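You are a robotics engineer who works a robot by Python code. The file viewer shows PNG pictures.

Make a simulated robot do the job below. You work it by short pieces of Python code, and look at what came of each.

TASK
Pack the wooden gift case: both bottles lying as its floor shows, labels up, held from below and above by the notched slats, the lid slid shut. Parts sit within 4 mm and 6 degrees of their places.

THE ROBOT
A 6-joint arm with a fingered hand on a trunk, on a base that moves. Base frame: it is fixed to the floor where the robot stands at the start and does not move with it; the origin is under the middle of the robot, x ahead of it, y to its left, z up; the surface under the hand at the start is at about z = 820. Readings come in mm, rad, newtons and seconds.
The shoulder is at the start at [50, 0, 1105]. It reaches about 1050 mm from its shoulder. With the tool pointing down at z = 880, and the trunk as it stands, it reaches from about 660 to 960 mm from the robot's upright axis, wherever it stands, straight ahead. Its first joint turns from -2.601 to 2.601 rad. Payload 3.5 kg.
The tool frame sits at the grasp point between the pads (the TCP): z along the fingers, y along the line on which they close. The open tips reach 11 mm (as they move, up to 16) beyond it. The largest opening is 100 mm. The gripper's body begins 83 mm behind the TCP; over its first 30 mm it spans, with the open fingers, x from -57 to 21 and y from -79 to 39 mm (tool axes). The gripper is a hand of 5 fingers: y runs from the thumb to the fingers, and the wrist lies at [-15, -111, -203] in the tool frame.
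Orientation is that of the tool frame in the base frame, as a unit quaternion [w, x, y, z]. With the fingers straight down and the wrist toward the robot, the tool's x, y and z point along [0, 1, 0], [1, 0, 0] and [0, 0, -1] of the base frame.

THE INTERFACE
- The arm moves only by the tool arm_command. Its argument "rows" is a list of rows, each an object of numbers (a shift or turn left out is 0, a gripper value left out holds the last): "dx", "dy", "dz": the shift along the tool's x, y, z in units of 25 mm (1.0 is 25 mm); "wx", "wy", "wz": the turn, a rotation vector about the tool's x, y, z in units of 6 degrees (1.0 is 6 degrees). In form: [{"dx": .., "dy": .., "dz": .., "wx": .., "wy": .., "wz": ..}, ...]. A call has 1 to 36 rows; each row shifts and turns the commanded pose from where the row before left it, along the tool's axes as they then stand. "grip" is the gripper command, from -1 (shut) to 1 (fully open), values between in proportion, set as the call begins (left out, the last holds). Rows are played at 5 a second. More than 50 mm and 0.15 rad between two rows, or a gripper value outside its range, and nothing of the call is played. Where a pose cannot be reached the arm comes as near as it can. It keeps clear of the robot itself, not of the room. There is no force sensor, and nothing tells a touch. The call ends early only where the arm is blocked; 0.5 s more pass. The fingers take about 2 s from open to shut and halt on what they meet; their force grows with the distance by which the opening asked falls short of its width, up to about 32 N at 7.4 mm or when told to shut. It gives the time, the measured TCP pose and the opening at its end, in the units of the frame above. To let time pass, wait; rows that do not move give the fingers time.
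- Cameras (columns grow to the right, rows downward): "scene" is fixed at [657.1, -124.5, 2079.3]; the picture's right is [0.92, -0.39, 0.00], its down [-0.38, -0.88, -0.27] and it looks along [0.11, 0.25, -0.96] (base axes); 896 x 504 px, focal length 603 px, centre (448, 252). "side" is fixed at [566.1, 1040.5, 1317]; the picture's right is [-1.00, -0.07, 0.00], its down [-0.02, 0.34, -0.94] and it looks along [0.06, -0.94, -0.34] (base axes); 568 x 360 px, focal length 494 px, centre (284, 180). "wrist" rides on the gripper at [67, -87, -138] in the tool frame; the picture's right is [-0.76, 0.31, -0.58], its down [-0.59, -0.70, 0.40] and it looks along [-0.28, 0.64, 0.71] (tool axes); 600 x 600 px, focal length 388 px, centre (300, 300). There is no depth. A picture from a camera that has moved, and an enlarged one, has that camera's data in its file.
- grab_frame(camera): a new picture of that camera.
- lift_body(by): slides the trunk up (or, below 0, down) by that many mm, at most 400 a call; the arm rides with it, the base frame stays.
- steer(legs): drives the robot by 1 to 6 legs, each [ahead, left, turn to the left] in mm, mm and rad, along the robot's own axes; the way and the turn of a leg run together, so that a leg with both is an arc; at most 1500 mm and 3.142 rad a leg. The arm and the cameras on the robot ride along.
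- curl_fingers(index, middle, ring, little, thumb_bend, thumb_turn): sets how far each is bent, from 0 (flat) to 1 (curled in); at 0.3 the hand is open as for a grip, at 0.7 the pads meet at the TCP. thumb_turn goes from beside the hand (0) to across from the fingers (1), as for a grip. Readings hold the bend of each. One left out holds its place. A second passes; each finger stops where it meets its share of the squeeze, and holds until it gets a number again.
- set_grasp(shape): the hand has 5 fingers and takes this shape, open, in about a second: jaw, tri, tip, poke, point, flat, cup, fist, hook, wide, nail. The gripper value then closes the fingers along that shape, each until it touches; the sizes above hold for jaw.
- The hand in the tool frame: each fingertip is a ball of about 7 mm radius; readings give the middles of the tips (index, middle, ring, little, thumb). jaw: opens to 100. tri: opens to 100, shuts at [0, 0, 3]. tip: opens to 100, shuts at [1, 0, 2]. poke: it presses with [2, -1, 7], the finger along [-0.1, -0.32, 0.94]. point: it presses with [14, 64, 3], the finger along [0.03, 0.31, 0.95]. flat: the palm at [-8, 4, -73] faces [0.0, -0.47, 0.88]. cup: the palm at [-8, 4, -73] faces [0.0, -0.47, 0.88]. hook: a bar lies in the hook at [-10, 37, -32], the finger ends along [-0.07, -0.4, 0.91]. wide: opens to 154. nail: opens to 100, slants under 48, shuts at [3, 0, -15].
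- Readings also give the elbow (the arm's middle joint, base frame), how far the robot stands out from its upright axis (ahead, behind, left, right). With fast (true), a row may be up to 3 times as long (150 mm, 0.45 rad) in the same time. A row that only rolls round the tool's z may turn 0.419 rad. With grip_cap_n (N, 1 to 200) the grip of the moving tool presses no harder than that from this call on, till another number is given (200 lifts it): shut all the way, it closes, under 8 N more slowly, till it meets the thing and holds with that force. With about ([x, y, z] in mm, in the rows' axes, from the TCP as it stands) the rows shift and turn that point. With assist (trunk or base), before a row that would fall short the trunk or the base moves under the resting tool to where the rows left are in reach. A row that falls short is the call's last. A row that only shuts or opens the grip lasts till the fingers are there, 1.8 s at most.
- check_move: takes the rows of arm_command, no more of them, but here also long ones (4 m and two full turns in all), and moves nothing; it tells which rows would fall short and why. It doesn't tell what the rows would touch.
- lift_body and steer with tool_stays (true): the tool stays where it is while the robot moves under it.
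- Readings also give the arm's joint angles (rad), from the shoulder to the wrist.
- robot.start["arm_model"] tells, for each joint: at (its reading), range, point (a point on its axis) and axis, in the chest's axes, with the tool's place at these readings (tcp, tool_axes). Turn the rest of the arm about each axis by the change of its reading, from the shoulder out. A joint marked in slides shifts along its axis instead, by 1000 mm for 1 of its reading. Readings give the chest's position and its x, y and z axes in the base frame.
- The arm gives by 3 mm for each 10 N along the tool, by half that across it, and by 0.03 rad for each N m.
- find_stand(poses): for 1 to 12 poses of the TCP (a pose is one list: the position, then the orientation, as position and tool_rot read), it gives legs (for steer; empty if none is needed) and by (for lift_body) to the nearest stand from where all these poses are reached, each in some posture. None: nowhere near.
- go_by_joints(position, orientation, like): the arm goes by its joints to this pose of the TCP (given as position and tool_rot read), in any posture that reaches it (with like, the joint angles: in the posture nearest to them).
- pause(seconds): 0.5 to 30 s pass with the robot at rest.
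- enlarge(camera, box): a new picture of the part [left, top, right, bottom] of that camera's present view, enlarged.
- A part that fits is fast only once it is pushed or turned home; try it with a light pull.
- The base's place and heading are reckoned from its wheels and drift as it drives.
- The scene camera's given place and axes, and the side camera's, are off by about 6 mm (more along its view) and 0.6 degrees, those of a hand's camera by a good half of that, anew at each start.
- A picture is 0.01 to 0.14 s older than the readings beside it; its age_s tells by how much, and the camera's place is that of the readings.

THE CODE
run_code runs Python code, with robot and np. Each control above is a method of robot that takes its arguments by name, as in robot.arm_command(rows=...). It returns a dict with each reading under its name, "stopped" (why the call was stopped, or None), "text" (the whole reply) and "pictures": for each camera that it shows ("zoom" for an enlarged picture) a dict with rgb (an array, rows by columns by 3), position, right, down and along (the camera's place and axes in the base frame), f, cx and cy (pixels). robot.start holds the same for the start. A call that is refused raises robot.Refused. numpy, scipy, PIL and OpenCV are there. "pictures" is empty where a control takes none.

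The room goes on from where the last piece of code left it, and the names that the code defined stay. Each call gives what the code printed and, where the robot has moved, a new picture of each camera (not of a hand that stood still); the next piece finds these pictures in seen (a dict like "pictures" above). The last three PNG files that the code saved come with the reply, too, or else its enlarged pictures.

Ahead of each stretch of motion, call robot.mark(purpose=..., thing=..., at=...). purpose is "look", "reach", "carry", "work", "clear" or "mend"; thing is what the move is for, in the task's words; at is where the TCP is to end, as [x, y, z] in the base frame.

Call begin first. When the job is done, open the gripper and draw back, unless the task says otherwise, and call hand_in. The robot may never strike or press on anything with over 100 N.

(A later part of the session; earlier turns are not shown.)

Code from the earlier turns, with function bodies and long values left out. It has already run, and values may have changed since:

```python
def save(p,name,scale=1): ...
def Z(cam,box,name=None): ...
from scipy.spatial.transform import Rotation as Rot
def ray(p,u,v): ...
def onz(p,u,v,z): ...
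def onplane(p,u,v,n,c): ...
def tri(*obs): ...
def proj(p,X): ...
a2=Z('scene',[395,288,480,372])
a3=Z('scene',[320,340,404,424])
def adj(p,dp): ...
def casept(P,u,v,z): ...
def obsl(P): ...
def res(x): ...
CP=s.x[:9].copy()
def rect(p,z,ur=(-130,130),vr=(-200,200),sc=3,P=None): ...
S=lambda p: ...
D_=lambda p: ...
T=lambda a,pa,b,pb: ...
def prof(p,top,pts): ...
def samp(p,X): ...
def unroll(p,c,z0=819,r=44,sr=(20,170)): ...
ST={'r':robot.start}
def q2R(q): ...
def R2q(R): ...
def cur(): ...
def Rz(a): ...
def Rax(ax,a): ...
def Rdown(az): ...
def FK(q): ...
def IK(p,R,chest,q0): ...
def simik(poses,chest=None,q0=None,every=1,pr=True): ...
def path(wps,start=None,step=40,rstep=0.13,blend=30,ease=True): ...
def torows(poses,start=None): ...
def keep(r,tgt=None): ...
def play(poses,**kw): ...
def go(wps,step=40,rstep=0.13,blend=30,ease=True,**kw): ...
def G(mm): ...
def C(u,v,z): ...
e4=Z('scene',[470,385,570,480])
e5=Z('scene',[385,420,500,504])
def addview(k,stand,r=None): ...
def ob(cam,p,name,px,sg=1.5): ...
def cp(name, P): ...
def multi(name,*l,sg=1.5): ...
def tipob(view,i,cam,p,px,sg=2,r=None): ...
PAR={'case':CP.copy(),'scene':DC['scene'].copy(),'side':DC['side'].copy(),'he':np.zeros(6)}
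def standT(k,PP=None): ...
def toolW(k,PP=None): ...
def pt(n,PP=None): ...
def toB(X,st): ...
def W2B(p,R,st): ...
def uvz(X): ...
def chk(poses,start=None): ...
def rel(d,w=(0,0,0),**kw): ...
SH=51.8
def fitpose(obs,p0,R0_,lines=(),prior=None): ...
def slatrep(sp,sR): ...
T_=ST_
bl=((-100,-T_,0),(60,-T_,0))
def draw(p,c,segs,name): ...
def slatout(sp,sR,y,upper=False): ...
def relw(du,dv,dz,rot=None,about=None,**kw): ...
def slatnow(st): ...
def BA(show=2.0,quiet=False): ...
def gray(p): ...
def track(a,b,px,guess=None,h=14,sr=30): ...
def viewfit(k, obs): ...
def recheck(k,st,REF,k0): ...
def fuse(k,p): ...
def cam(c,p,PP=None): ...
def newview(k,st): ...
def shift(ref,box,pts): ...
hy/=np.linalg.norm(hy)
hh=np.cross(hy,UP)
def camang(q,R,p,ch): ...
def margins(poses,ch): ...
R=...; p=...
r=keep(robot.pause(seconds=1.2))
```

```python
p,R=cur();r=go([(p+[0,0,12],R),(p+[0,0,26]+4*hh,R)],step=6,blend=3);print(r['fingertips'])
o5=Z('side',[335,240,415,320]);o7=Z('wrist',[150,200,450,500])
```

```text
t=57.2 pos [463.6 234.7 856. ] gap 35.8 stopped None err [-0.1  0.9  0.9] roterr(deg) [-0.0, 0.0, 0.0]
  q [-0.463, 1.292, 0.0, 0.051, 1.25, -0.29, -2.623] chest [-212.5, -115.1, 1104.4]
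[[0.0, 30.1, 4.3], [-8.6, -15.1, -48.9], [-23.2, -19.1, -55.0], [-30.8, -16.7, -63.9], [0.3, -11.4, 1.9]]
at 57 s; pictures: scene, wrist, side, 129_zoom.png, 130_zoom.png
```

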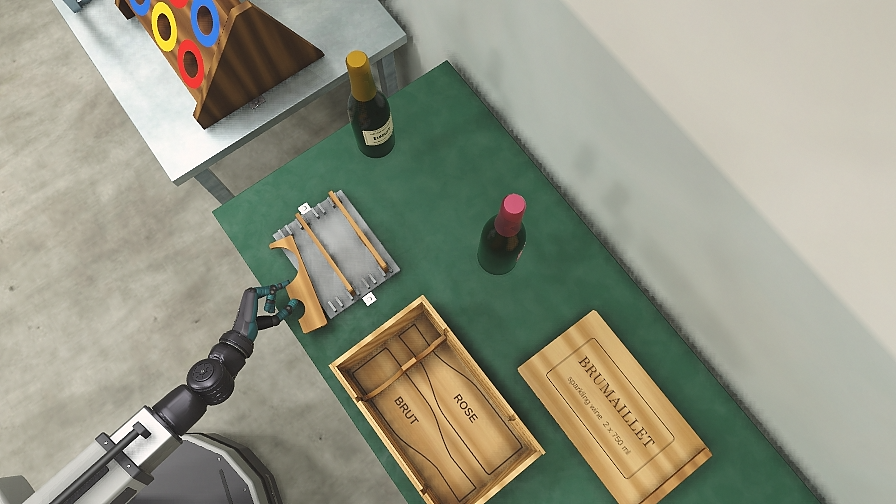

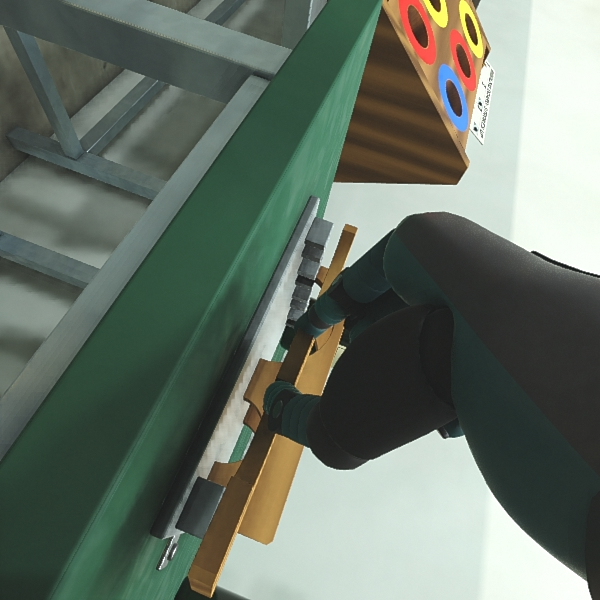

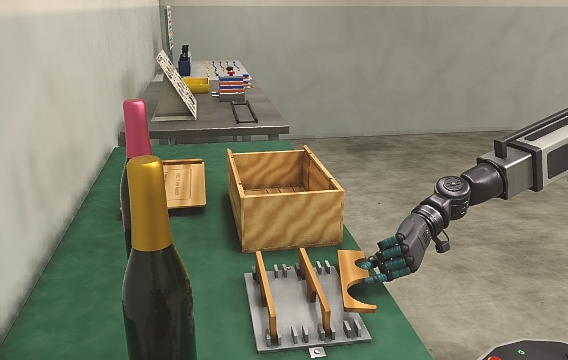

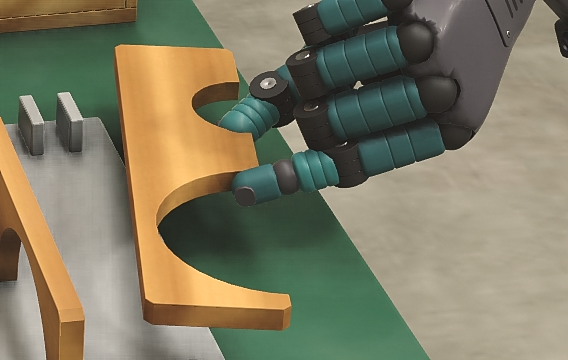

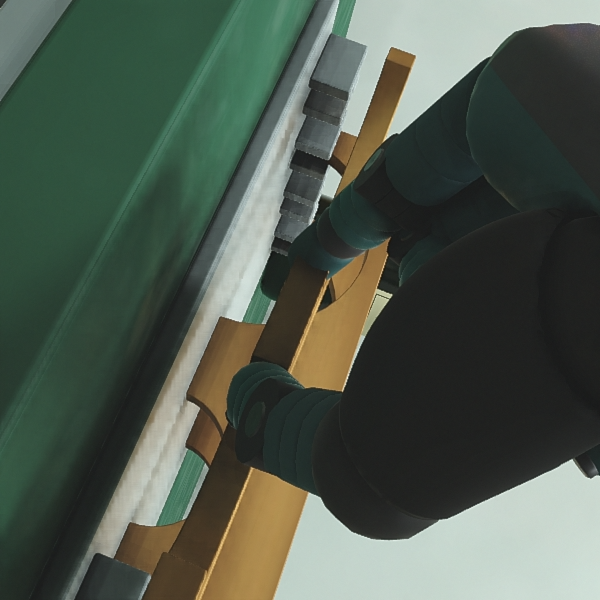

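```python
AZ=np.degrees(CP[2]);U=np.array([np.cos(CP[2]),np.sin(CP[2]),0]);V=np.array([-np.sin(CP[2]),np.cos(CP[2]),0])
Rins=Rax(U,27)@Rdown(AZ)
p,R=cur();tg=W2B(C(-20.4,-101.4,1007),Rins,2)
robot.mark(purpose='carry',thing='first lower slat',at=toB(C(-20,-100,876),2).tolist())
up1=Rax(hy,80)@R
pp=path([(p+[25,0,60],Rax(hy,30)@R),(p+[60,-25,155],Rz(-12)@up1),(toB(C(-20,90,1028),2),Rz(18)@tg[1]),(tg[0]+[0,0,18],tg[1]),tg],step=30,rstep=0.115,blend=20)
print(len(pp));m=margins(pp,ST['r']['chest position']);print(m.min(0),m.max(0))
t=chk(pp)
if 'every row' in t['text']:
    r=play(pp);print(r['fingertips']);newview('w10',2)
```

```text
29
[534.5  19.3  40.5 -14.1] [769.6  91.8 117.1   7.6]
check: every row is in reach
fingertips at the last pose, as now bent (base frame): [[685.0, -187.0, 1004.0], [649.0, -228.0, 1047.0], [648.0, -245.0, 1046.0], [654.0, -255.0, 1049.0], [644.0, -198.0, 1005.0]]
t=63.5 pos [ 656.1 -197.9 1009.1] gap 29.8 stopped None err [ 1.1 -2.3  2.1] roterr(deg) [-0.08, 0.32, 0.01]
  q [0.279, 1.674, 0.0, 0.288, 0.689, -1.307, -0.426] chest [-211.0, -117.0, 1105.2]
[[0.5, 28.2, 4.3], [-8.6, -15.1, -48.9], [-23.2, -19.1, -55.0], [-31.1, -17.6, -63.1], [0.2, -12.8, 2.5]]
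at 63 s; pictures: scene, wrist, side
```

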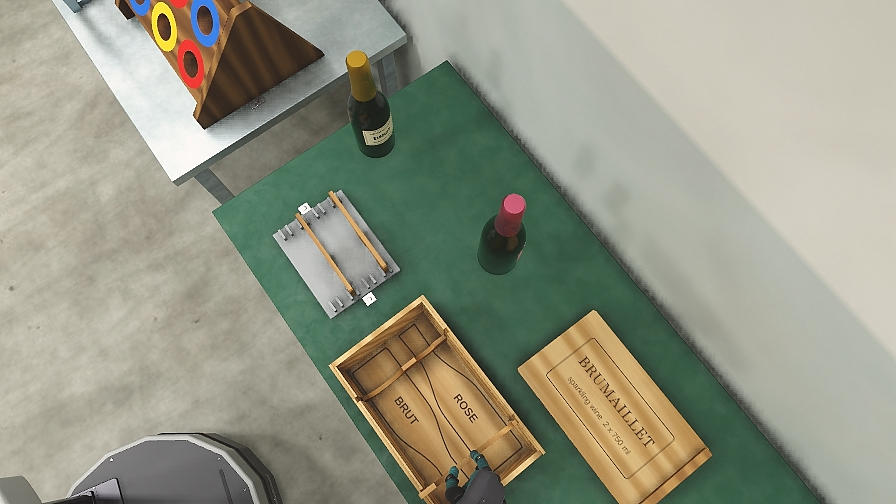

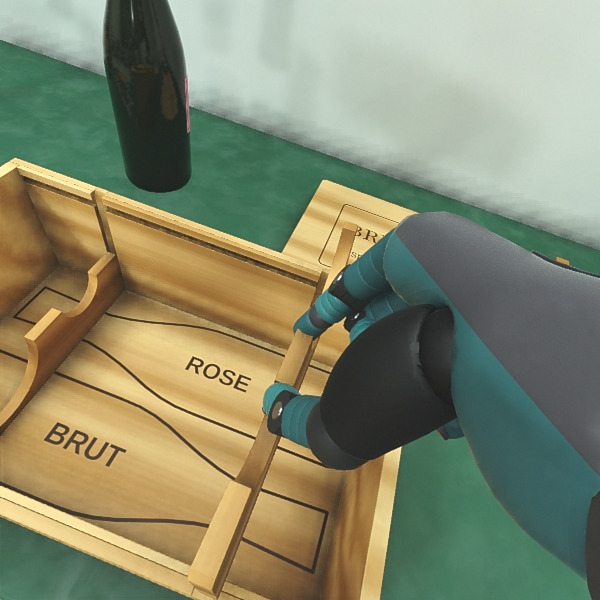

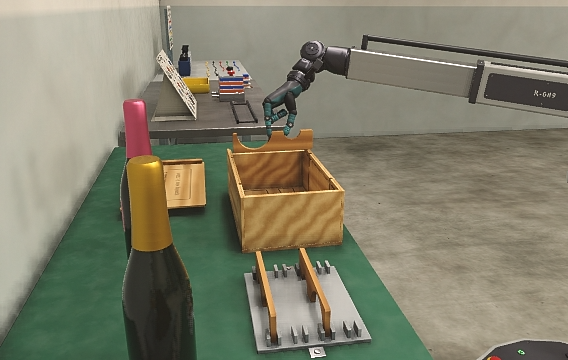

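```python
q1=Z('wrist',[250,210,400,360]);q2=Z('wrist',[170,440,330,600]);q3=Z('side',[225,115,320,175])
```

```text
at 63 s; pictures: 136_zoom.png, 137_zoom.png, 138_zoom.png
```

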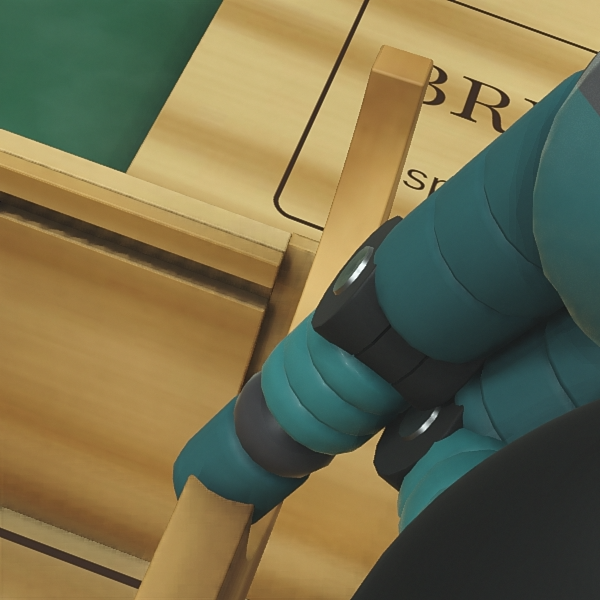

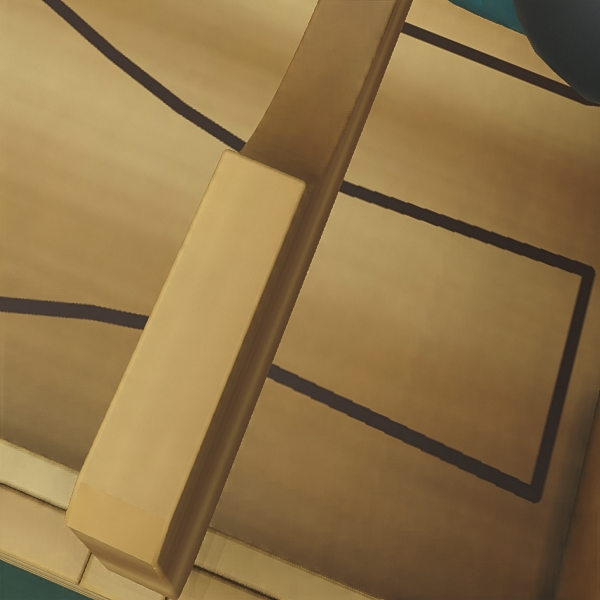

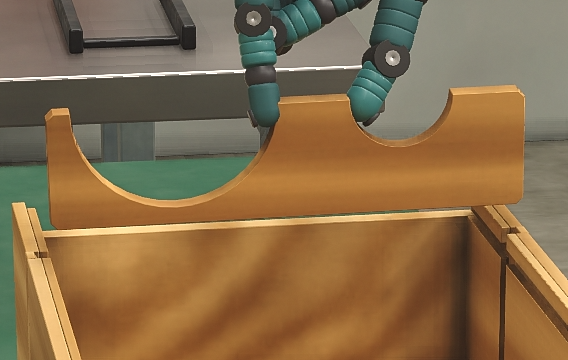

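```python
q4=Z('scene',[405,405,545,504]);q5=Z('wrist',[0,140,220,360]);q6=Z('scene',[470,395,554,479])
```

```text
at 63 s; pictures: 139_zoom.png, 140_zoom.png, 141_zoom.png
```

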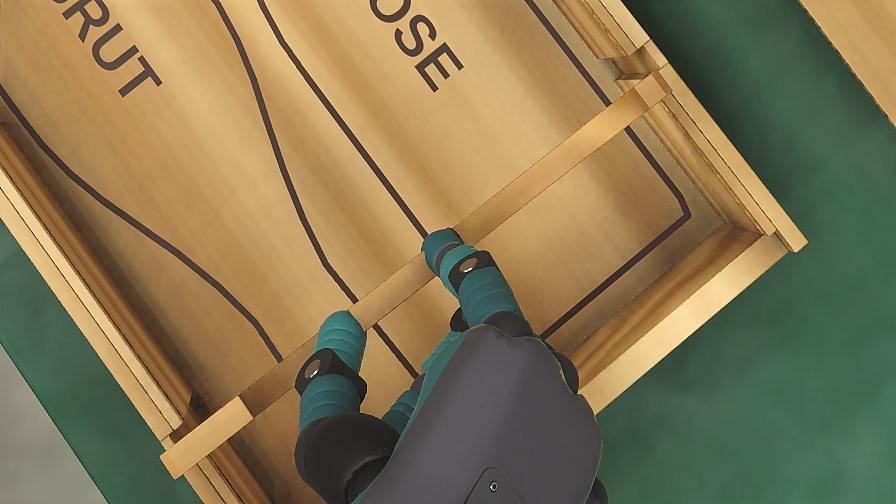

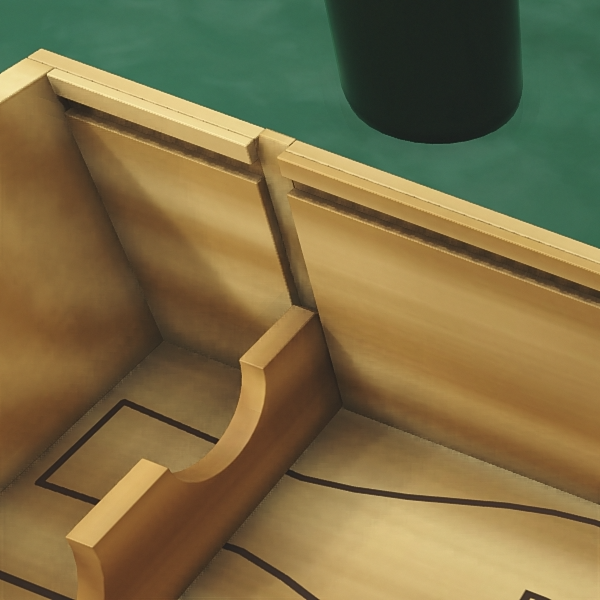

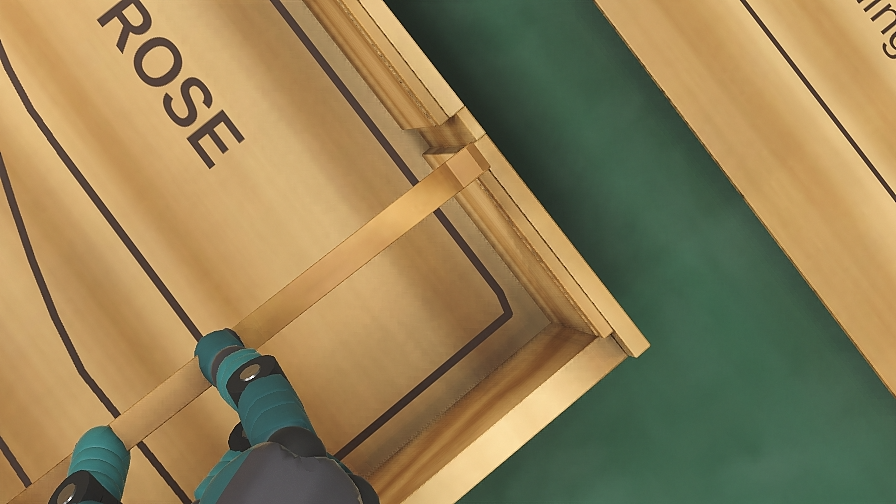

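```python
multi('C:1:L:1:H',('w10',q5,(41,49)));multi('C:1:go:1:H',('w10',q5,(264,128)));multi('C:1:gi:1:H',('w10',q5,(296,141)))
multi('roT+',('w10',q5,(124,403)));multi('roT-',('w10',q5,(38,483)));multi('C:1:gi:-1:H',('w10',q1,(292,233)))
multi('brT+',('w10',q2,(591,271)));multi('brT-',('w10',q2,(536,498)),('scene',e5,(550,492)))
BA();print(PAR['nw10'])
ca,cb,cs,cc,cd=cam('w10',q1),cam('w10',q2),cam('side',q3),cam('scene',q4),cam('scene',q6)
def wobs(ca,cb): return [(ca,(371,72),(93.3,T_,SH)),(ca,(424,86),(93.3,-T_,SH)),(ca,(190,476),(4.8,T_,SH)),(ca,(252,504),(4.8,-T_,SH)),
(cb,(226,150),(-71.8,T_,SH)),(cb,(306,184),(-71.8,-T_,SH)),(cb,(66,521),(-103.3,T_,SH-3)),(cb,(156,566),(-103.3,-T_,SH-3))]
obs=wobs(ca,cb)+[(cs,(67,114),(93.3,T_,SH)),(cs,(55,229),(100.3,T_,0)),(cs,(518,204),(-100.3,T_,0)),(cs,(453,94),(-71.8,T_,SH)),(cs,(282,104),(4.8,T_,SH)),
(cc,(238,397),(-71.8,T_,SH)),(cc,(253,417),(-71.8,-T_,SH)),(cc,(160,458),(-103.3,T_,SH-3)),(cc,(175,478),(-103.3,-T_,SH-3)),(cd,(447,162),(93.3,T_,SH)),(cd,(466,186),(93.3,-T_,SH))]
lines=[(cb,(411,0))+bl,(cb,(269,366))+bl,(cb,(207,524))+bl]
sp,sR=fitpose(obs,C(0,-100,957),Rz(AZ),lines);slatrep(sp,sR)
pw,Rw=toolW('w10');INT=(Rw.T@(sp-pw),Rw.T@sR);print(INT[0])
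print('rotvec to upright (u,v,z)',np.round(np.degrees(Rot.from_matrix(Rz(AZ).T@sR).inv().as_rotvec()),2).tolist())
```

```text
big w3 C:1:L:1:H [-1.2 -3.4]
  big scene brT- [-5.4  0.8]
case [654.7903 -91.8137   0.2519 109.6593 182.1458 946.7974  99.9806   5.2018 821.3092]
scene [ 3.7442  3.3902  3.6394 -0.0001 -0.0058 -0.0016]
side [-0.5844 -2.5934  1.2577 -0.0049  0.0024  0.0001]
he [ 2.2124 -1.5058 -4.6474  0.0034 -0.0015  0.001 ]
st1 [ 0.8252  0.0634 -0.0014]
st2 [ 3.3861 -0.3015 -0.0018]
rms 0.7545812072250382
[-0.2  0.  -1.5 -0.   0.   0. ]
res [ 1.7  0.  -2.8  1.2  3.  -0.9  3.  -7.1  0.7  3.4 -2.9  1.3  0.2  4.3 -3.6 -1.   0.5  2.5  1.7  3.7 -3.3  0.3 -1.5  0.9 -6.9  0.8  2.6 -1.5  2.3
  0.1  2.9 -1.7  2.5  0.1  1.1 -1.  -0.  -1.1 -0.2  0.4 -0.1]
sd mm [0.13, 0.12, 0.17] deg [0.14, 0.12, 0.05]
 end -103.3 bottom uvz [-107.27, -102.6, 959.34] top [-106.14, -99.44, 1011.03]
 end 103.3 bottom uvz [99.22, -107.88, 955.15] top [100.35, -104.72, 1006.84]
[-24.6  19.2  44.3]
rotvec to upright (u,v,z) [3.52, -1.21, 1.42]
at 63 s; pictures: none, as the robot has not moved
```

```python
def align(sp,sR,pw,target,Rt,**kw):
    Q=Rt@sR.T;p,R=cur()
    return go([(p+(target+Q@(pw-sp))-pw,Q@R)],**kw)
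r=align(sp,sR,pw,C(0,-100,950),Rz(AZ),step=6);print(r['fingertips'])
newview('w11',2)
def retrack(old,box,camn,obs,newcam,oldcam,pose_old,pose_new,h=8,sr=12,thr=0.6):
    z=Z('wrist' if camn[0]=='w' else camn,box);c=cam(camn,z);out=[]
    for px,X in obs:
        a=pose_old[0]+pose_old[1]@X;b=pose_new[0]+pose_new[1]@X
        g=np.array(px)+proj(c,b)-proj(oldcam,a);q,s=track(old,z,px,g,h=h,sr=sr)
        if s>thr: out.append((c,q,X))
    return z,out
s1_=Z('scene',[405,405,545,504]);s2_=Z('side',[225,115,320,175]);s3_=Z('wrist',[170,440,330,600])
```

```text
t=64.3 pos [ 658.9 -194.5  999.8] gap 29.8 stopped None err [ 0.4  1.1 -1.7] roterr(deg) [-0.19, -0.49, 0.11]
  q [0.29, 1.648, 0.0, 0.293, 0.766, -1.314, -0.463] chest [-210.9, -117.0, 1105.2]
[[0.5, 28.2, 4.3], [-8.6, -15.1, -48.9], [-23.2, -19.1, -55.0], [-31.1, -17.6, -63.1], [0.2, -12.8, 2.5]]
at 64 s; pictures: scene, wrist, side, 144_zoom.png, 145_zoom.png, 146_zoom.png
```

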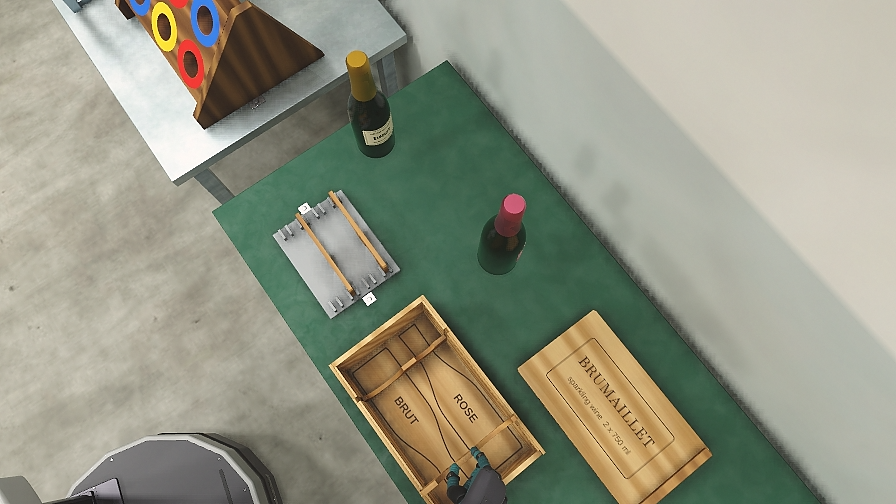

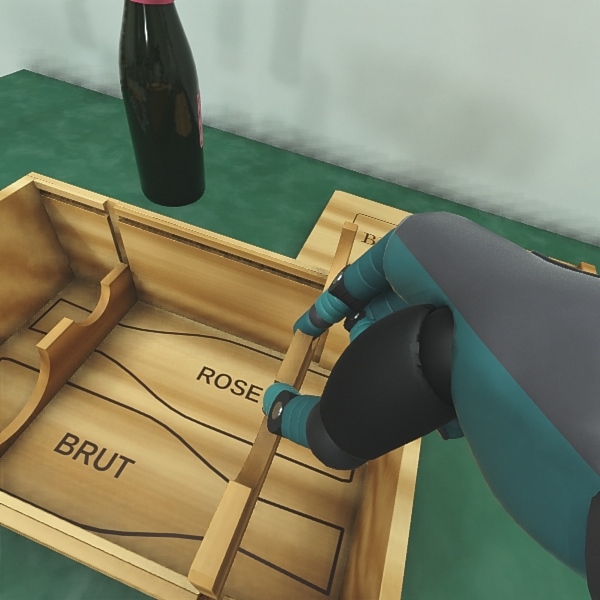

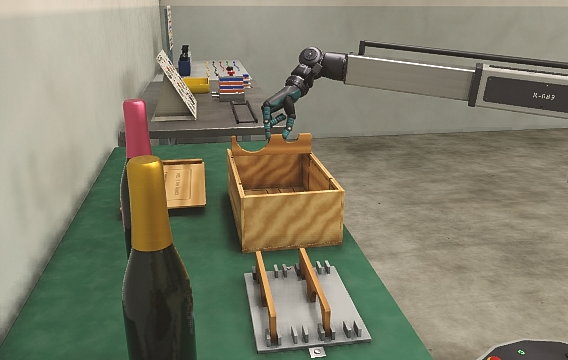

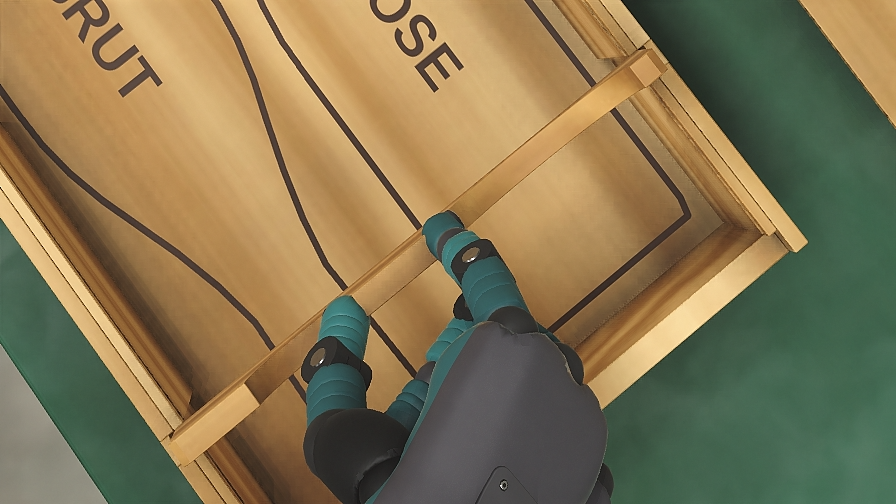

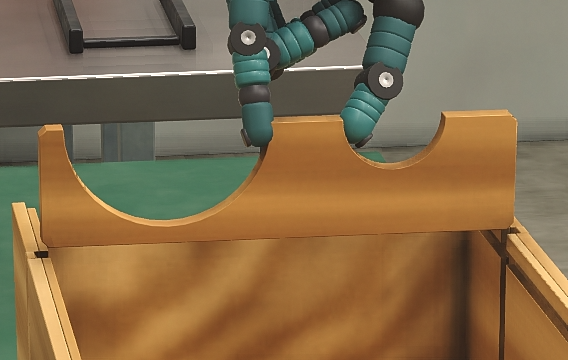

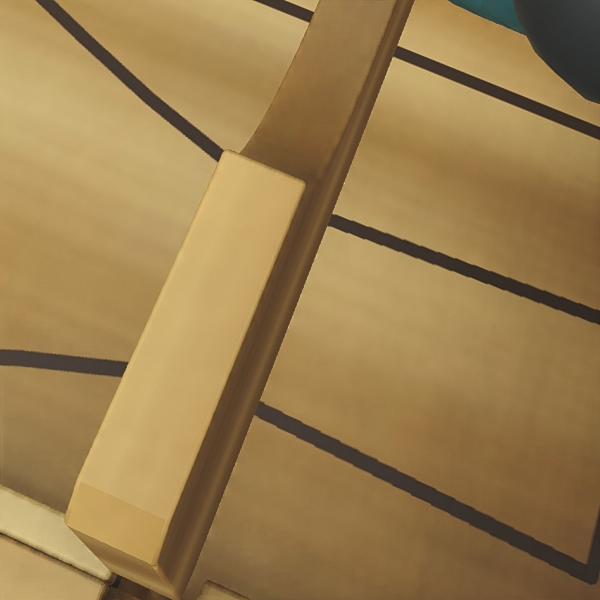

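```python
t1=Z('scene',[480,390,540,450]);t2=Z('scene',[405,454,465,504]);t3=Z('wrist',[250,210,400,360])
```

```text
at 64 s; pictures: 148_zoom.png, 149_zoom.png, 150_zoom.png
```

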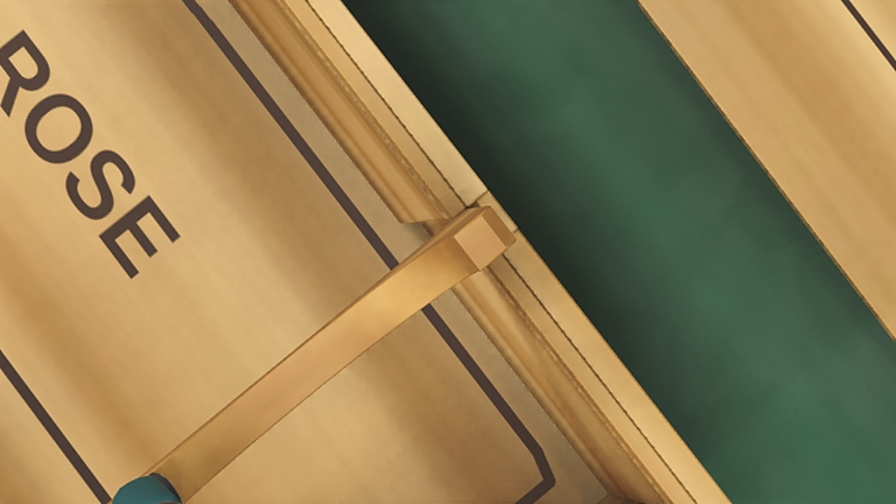

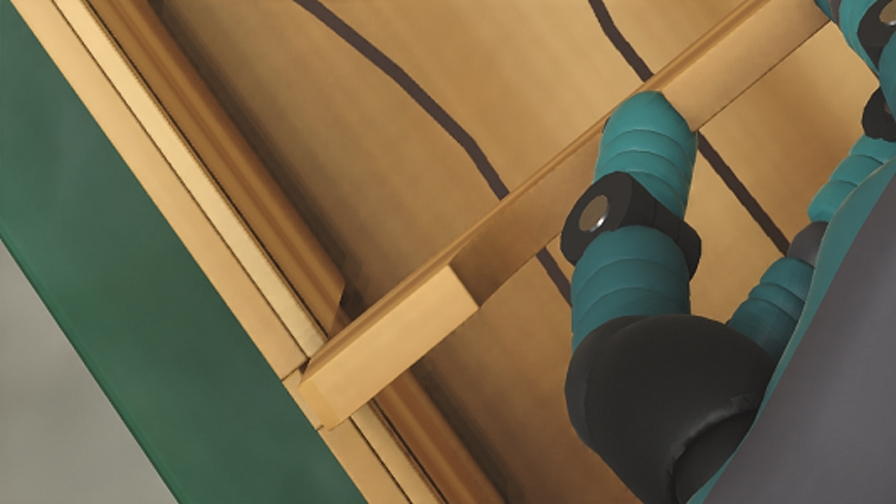

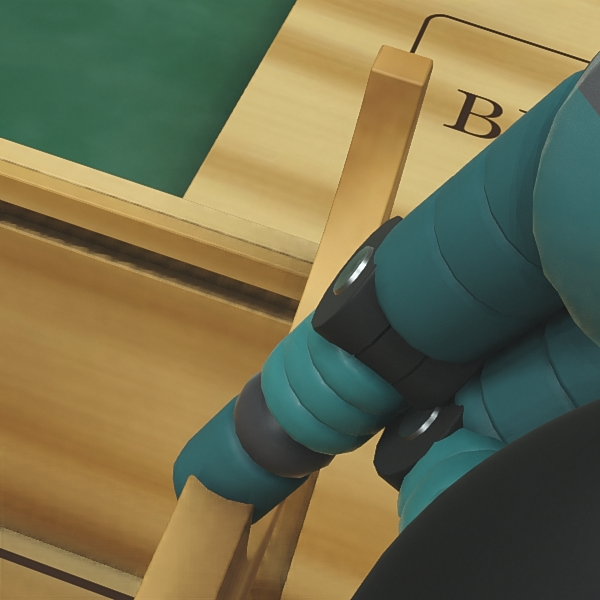

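```python
ca,cb,cs=cam('scene',t1),cam('scene',t2),cam('side',s2_)
H=CP[5]
print('gi',uvz(onz(ca,489,191,H)),uvz(onz(cb,282,381,H)),'go',uvz(onz(ca,519,229,H)),uvz(onz(cb,316,429,H)))
obs=[(ca,(453,236),(93.3,T_,SH)),(ca,(479,270),(93.3,-T_,SH)),(cb,(449,265),(-71.8,T_,SH)),(cb,(479,306),(-71.8,-T_,SH)),(cb,(298,392),(-103.3,T_,SH-3)),(cb,(327,431),(-103.3,-T_,SH-3)),
(cs,(59,130),(93.3,T_,SH)),(cs,(48,247),(100.3,T_,0)),(cs,(508,229),(-100.3,T_,0)),(cs,(446,118),(-71.8,T_,SH))]
bl2=((-100,T_,0),(100,T_,0))
lines=[(ca,(391,270))+bl2,(cb,(318,352))+bl2,(cb,(510,196))+bl2,(cb,(654,77))+bl2]
sp,sR=fitpose(obs,C(0,-100,950),Rz(AZ),lines);slatrep(sp,sR)
```

```text
gi [109.8 -95.1 946.8] [-109.9  -95.   946.8] go [ 109.9 -105.3  946.8] [-110.  -104.9  946.8]
res [ 1.  -0.1  0.4 -1.4 -1.   1.9 -1.1  2.3  0.7 -3.3  1.5 -0.7  4.1 -0.3  1.   1.1 -1.1  0.4  0.4 -1.2 -0.7 -0.9  0.8  0.4]
sd mm [0.17, 0.15, 0.33] deg [0.19, 0.2, 0.07]
 end -103.3 bottom uvz [-103.05, -99.25, 948.81] top [-103.6, -98.87, 1000.61]
 end 103.3 bottom uvz [103.54, -98.9, 951.01] top [102.99, -98.53, 1002.81]
at 64 s; pictures: none, as the robot has not moved
```

```python
r=relw(-0.2,-1.1,-1.0,step=5)
t1b=Z('scene',[480,390,540,450]);t2b=Z('scene',[405,454,465,504])
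dv=[]
for a,b,px in((t1,t1b,(479,262)),(t2,t2b,(462,285))):
    q,s=track(a,b,px,h=16,sr=14);c=cam('scene',a);d=uvz(onz(c,*q,1000.6))-uvz(onz(c,*px,1001.6));print(np.round(d,2).tolist(),s);dv.append(d[1])
e=np.array([-98.9+dv[0],-99.25+dv[1]])+100.05;print('v err',np.round(e,2).tolist())
if np.abs(e).max()<0.65:
    r=relw(0,0,-9,step=3);print(r['fingertips'])
    shift(q2,[170,440,330,600],[(226,150),(306,184)])
    Z('side',[225,115,320,175]);Z('scene',[405,405,545,504])
```

```text
t=64.8 pos [ 659.1 -194.5 1000.4] gap 29.8 stopped None err [0.1 1.1 1.6] roterr(deg) [0.02, -0.15, -0.04]
  q [0.29, 1.648, 0.0, 0.295, 0.766, -1.312, -0.463] chest [-210.9, -117.0, 1105.2]
[0.36, -0.62, -1.0] 0.9676529765129089
[0.5, -0.93, -1.0] 0.9994120001792908
v err [0.53, -0.13]
t=65.8 pos [ 658.2 -194.8  990.4] gap 29.8 stopped None err [-0.9 -0.3 -1. ] roterr(deg) [-0.07, 0.05, 0.11]
  q [0.29, 1.635, 0.0, 0.293, 0.768, -1.306, -0.471] chest [-210.9, -117.0, 1105.2]
[[0.5, 28.2, 4.3], [-8.6, -15.1, -48.9], [-23.2, -19.1, -55.0], [-31.1, -17.6, -63.1], [0.2, -12.8, 2.5]]
shift [([-17.9, 3.0], 0.98), ([-0.3, -0.2], 1.0)]
at 66 s; pictures: scene, wrist, side, 155_zoom.png, 156_zoom.png, 157_zoom.png
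```

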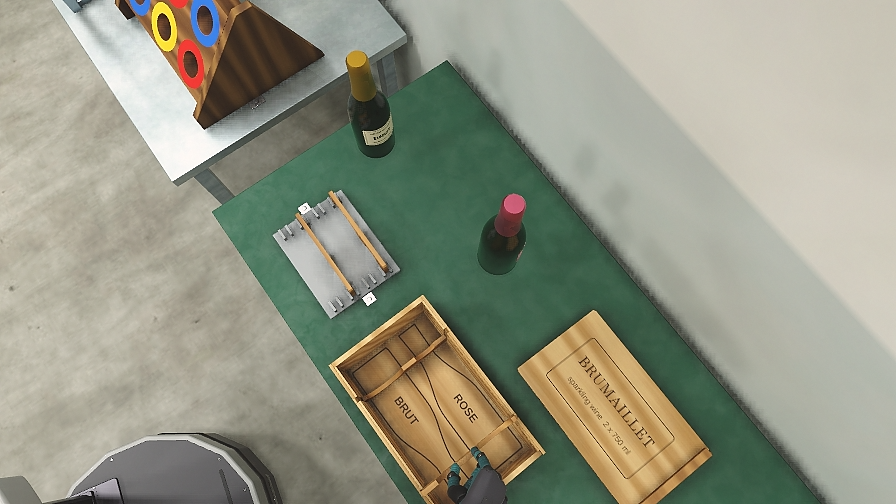

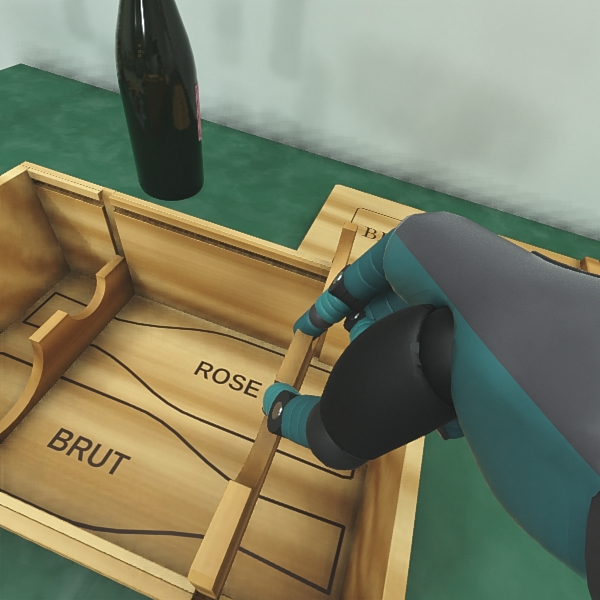

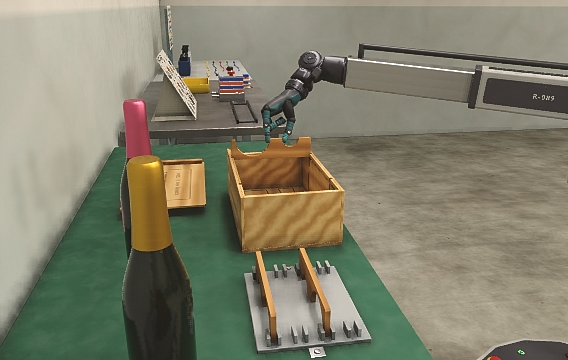

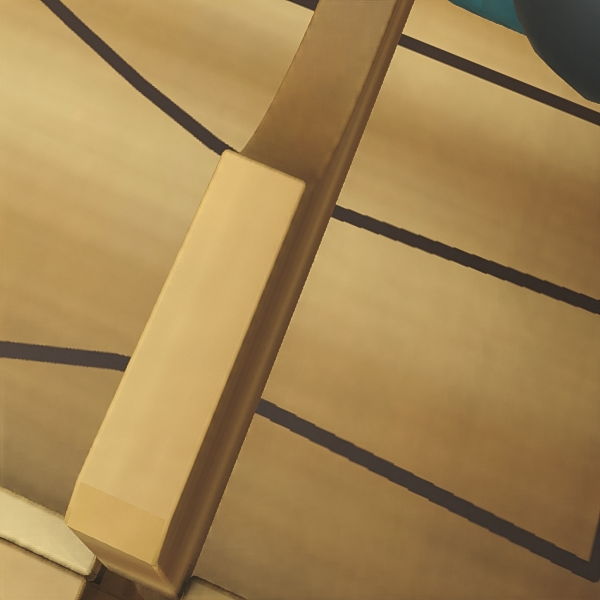

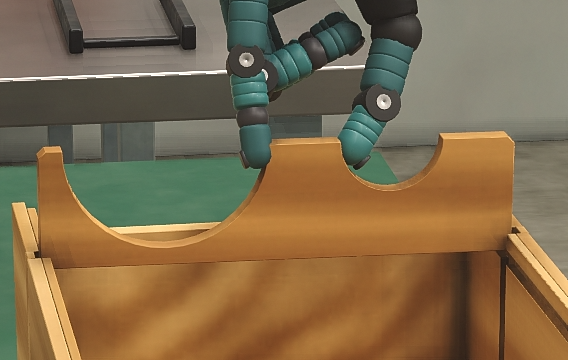

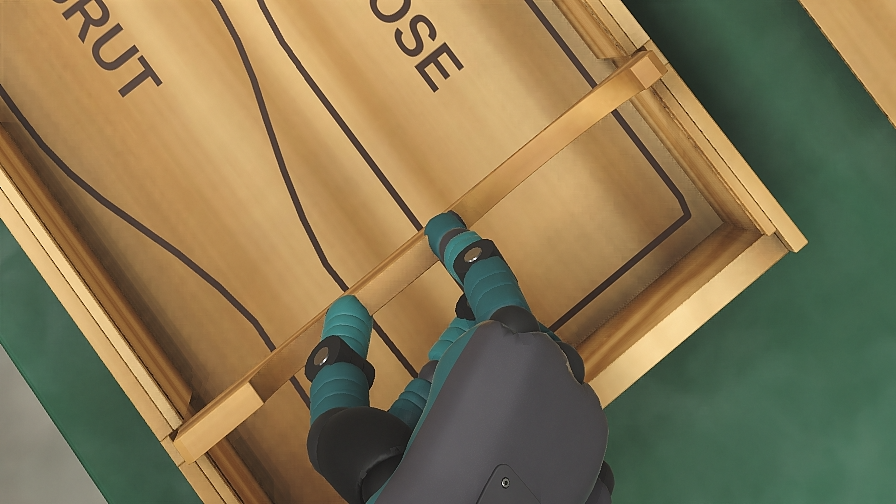

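```python
p,R=cur();piv=R@[0.3,8,3.4];Q=Rax(U,-20)
w1=(p-[0,0,48],R);w2=(p-[0,0,100]+piv-Q@piv,Q@R);w3=(w2[0]-[0,0,12],w2[1])
r=go([w1],step=10)
d,z=shift(q2,[170,440,330,600],[(306,184),(156,566)])
if d<12:
    r=play(path([w2,w3],start=w1,step=14,rstep=0.045,blend=5)) if False else None
    pp=path([w2,w3],start=w1,step=14,rstep=0.045,blend=5)
    r=keep(robot.arm_command(rows=torows(pp,start=w1)),w3);print(r['fingertips'])
    Z('scene',[405,405,545,504]);Z('wrist',[100,200,500,600])
```

```text
t=67.5 pos [ 658.9 -195.1  941. ] gap 29.5 stopped None err [ 0.7 -0.3 -1.4] roterr(deg) [0.0, 0.0, 0.0]
  q [0.29, 1.573, 0.0, 0.293, 0.78, -1.26, -0.517] chest [-211.0, -117.0, 1105.2]
shift [([-3.1, 11.3], 0.99), ([-6.5, -2.6], 0.59)]
t=70.0 pos [ 658.1 -192.9  880.2] gap 29.5 stopped None err [0.2 0.9 1.2] roterr(deg) [0.12, 0.34, -0.41]
  q [0.213, 1.532, 0.0, 0.262, 0.497, -1.047, -0.576] chest [-211.0, -117.0, 1105.2]
[[-0.4, 28.9, 3.6], [-8.6, -15.1, -48.9], [-23.2, -19.1, -55.0], [-31.1, -17.6, -63.1], [0.4, -13.2, 3.1]]
at 70 s; pictures: scene, wrist, side, 160_zoom.png, 162_zoom.png, 163_zoom.png
```

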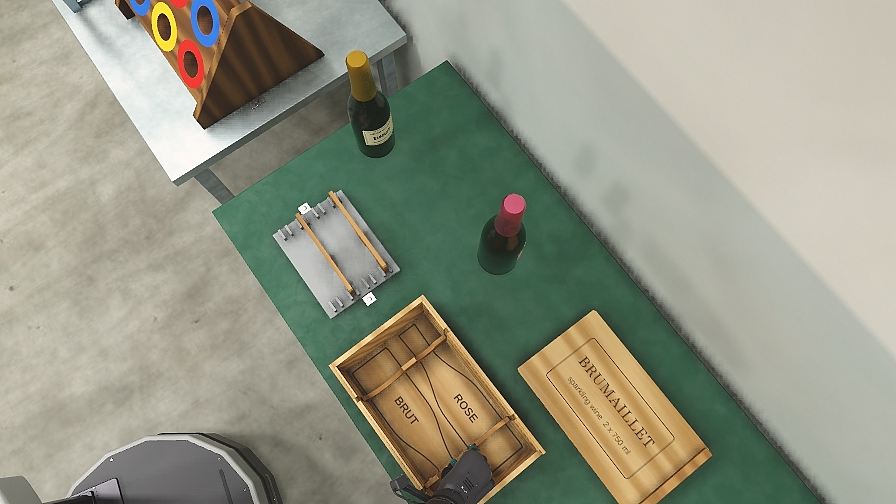

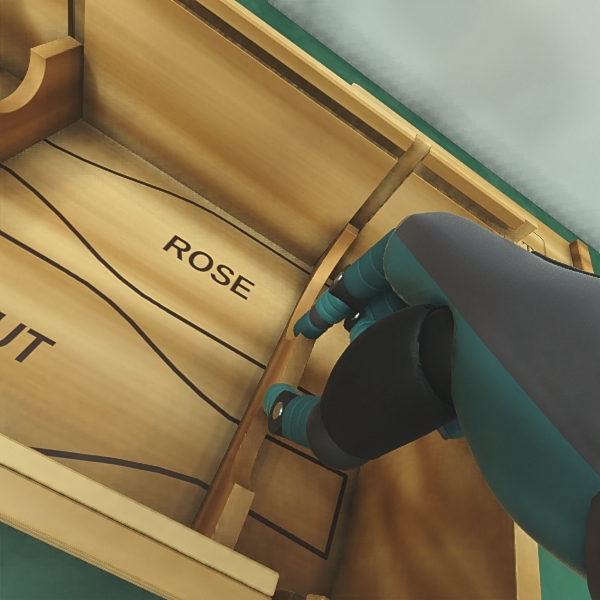

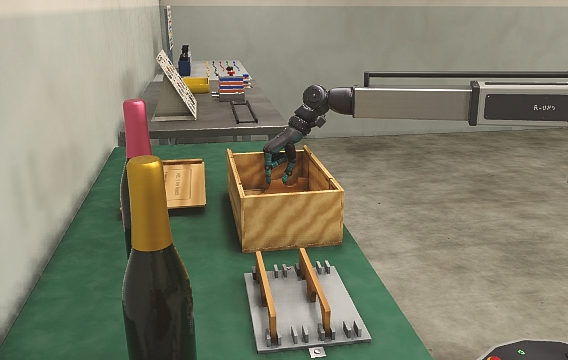

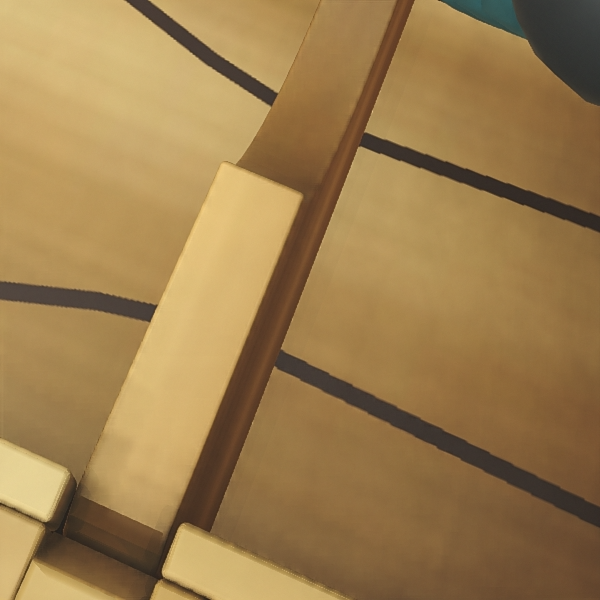

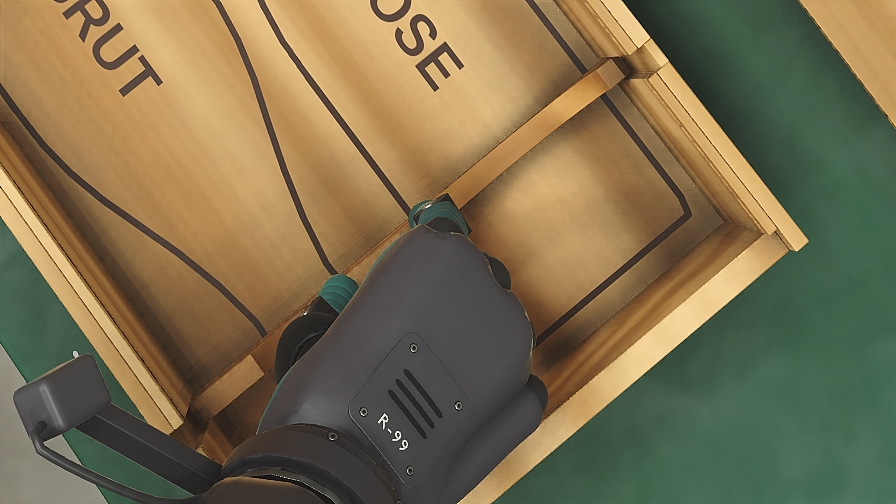

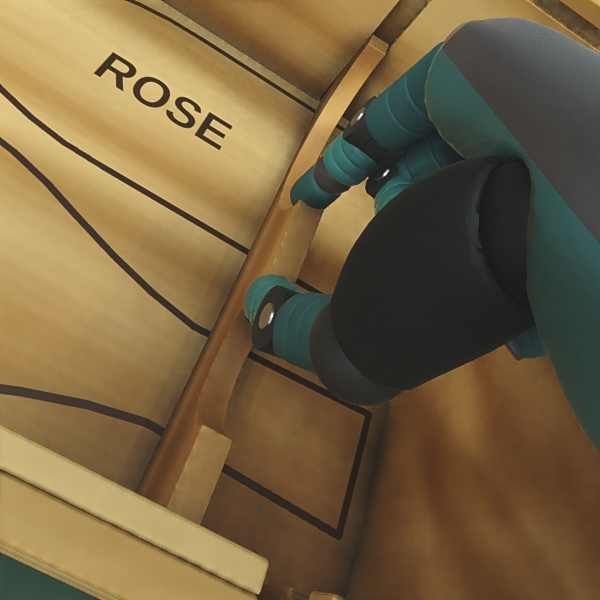

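```python
p,R=cur()
robot.mark(purpose='clear',thing='first lower slat',at=(p+[0,0,125]).tolist())
r=keep(robot.arm_command(rows=[{}],grip=G(54)));print(r['fingertips'])
p,R=cur();r=go([(p+[0,0,50],R),(p+[0,0,130]+25*V,R)],step=35,blend=15)
newview('w12',2)
u1=Z('scene',[395,288,480,372]);u2=Z('scene',[320,340,404,424]);u3=Z('scene',[470,385,570,480])
for a,b,px in((a2,u1,(361,44)),(a3,u2,(252,153)),(e4,u3,(580,359))): print(track(a,b,px)[0]-px)
```

```text
t=71.9 pos [ 657.5 -192.   879.5] gap 52.8 stopped None
  q [0.213, 1.531, 0.0, 0.262, 0.497, -1.047, -0.576] chest [-211.0, -116.9, 1105.2]
[[-0.5, 35.1, 3.0], [-8.6, -12.6, -32.2], [-23.4, -17.9, -42.2], [-33.9, -15.2, -49.8], [0.0, -34.1, 2.8]]
t=73.5 pos [ 650.9 -170.8 1010.5] gap 51.7 stopped None err [-0.4 -3.   1. ] roterr(deg) [0.07, 0.09, 0.01]
  q [0.183, 1.707, 0.0, 0.258, 0.443, -1.192, -0.459] chest [-211.0, -116.8, 1105.2]
[-0.1 -0.5]
[ 0.3 -0.2]
[ 0.7 -1.1]
at 74 s; pictures: scene, wrist, side, 168_zoom.png, 169_zoom.png, 170_zoom.png
```

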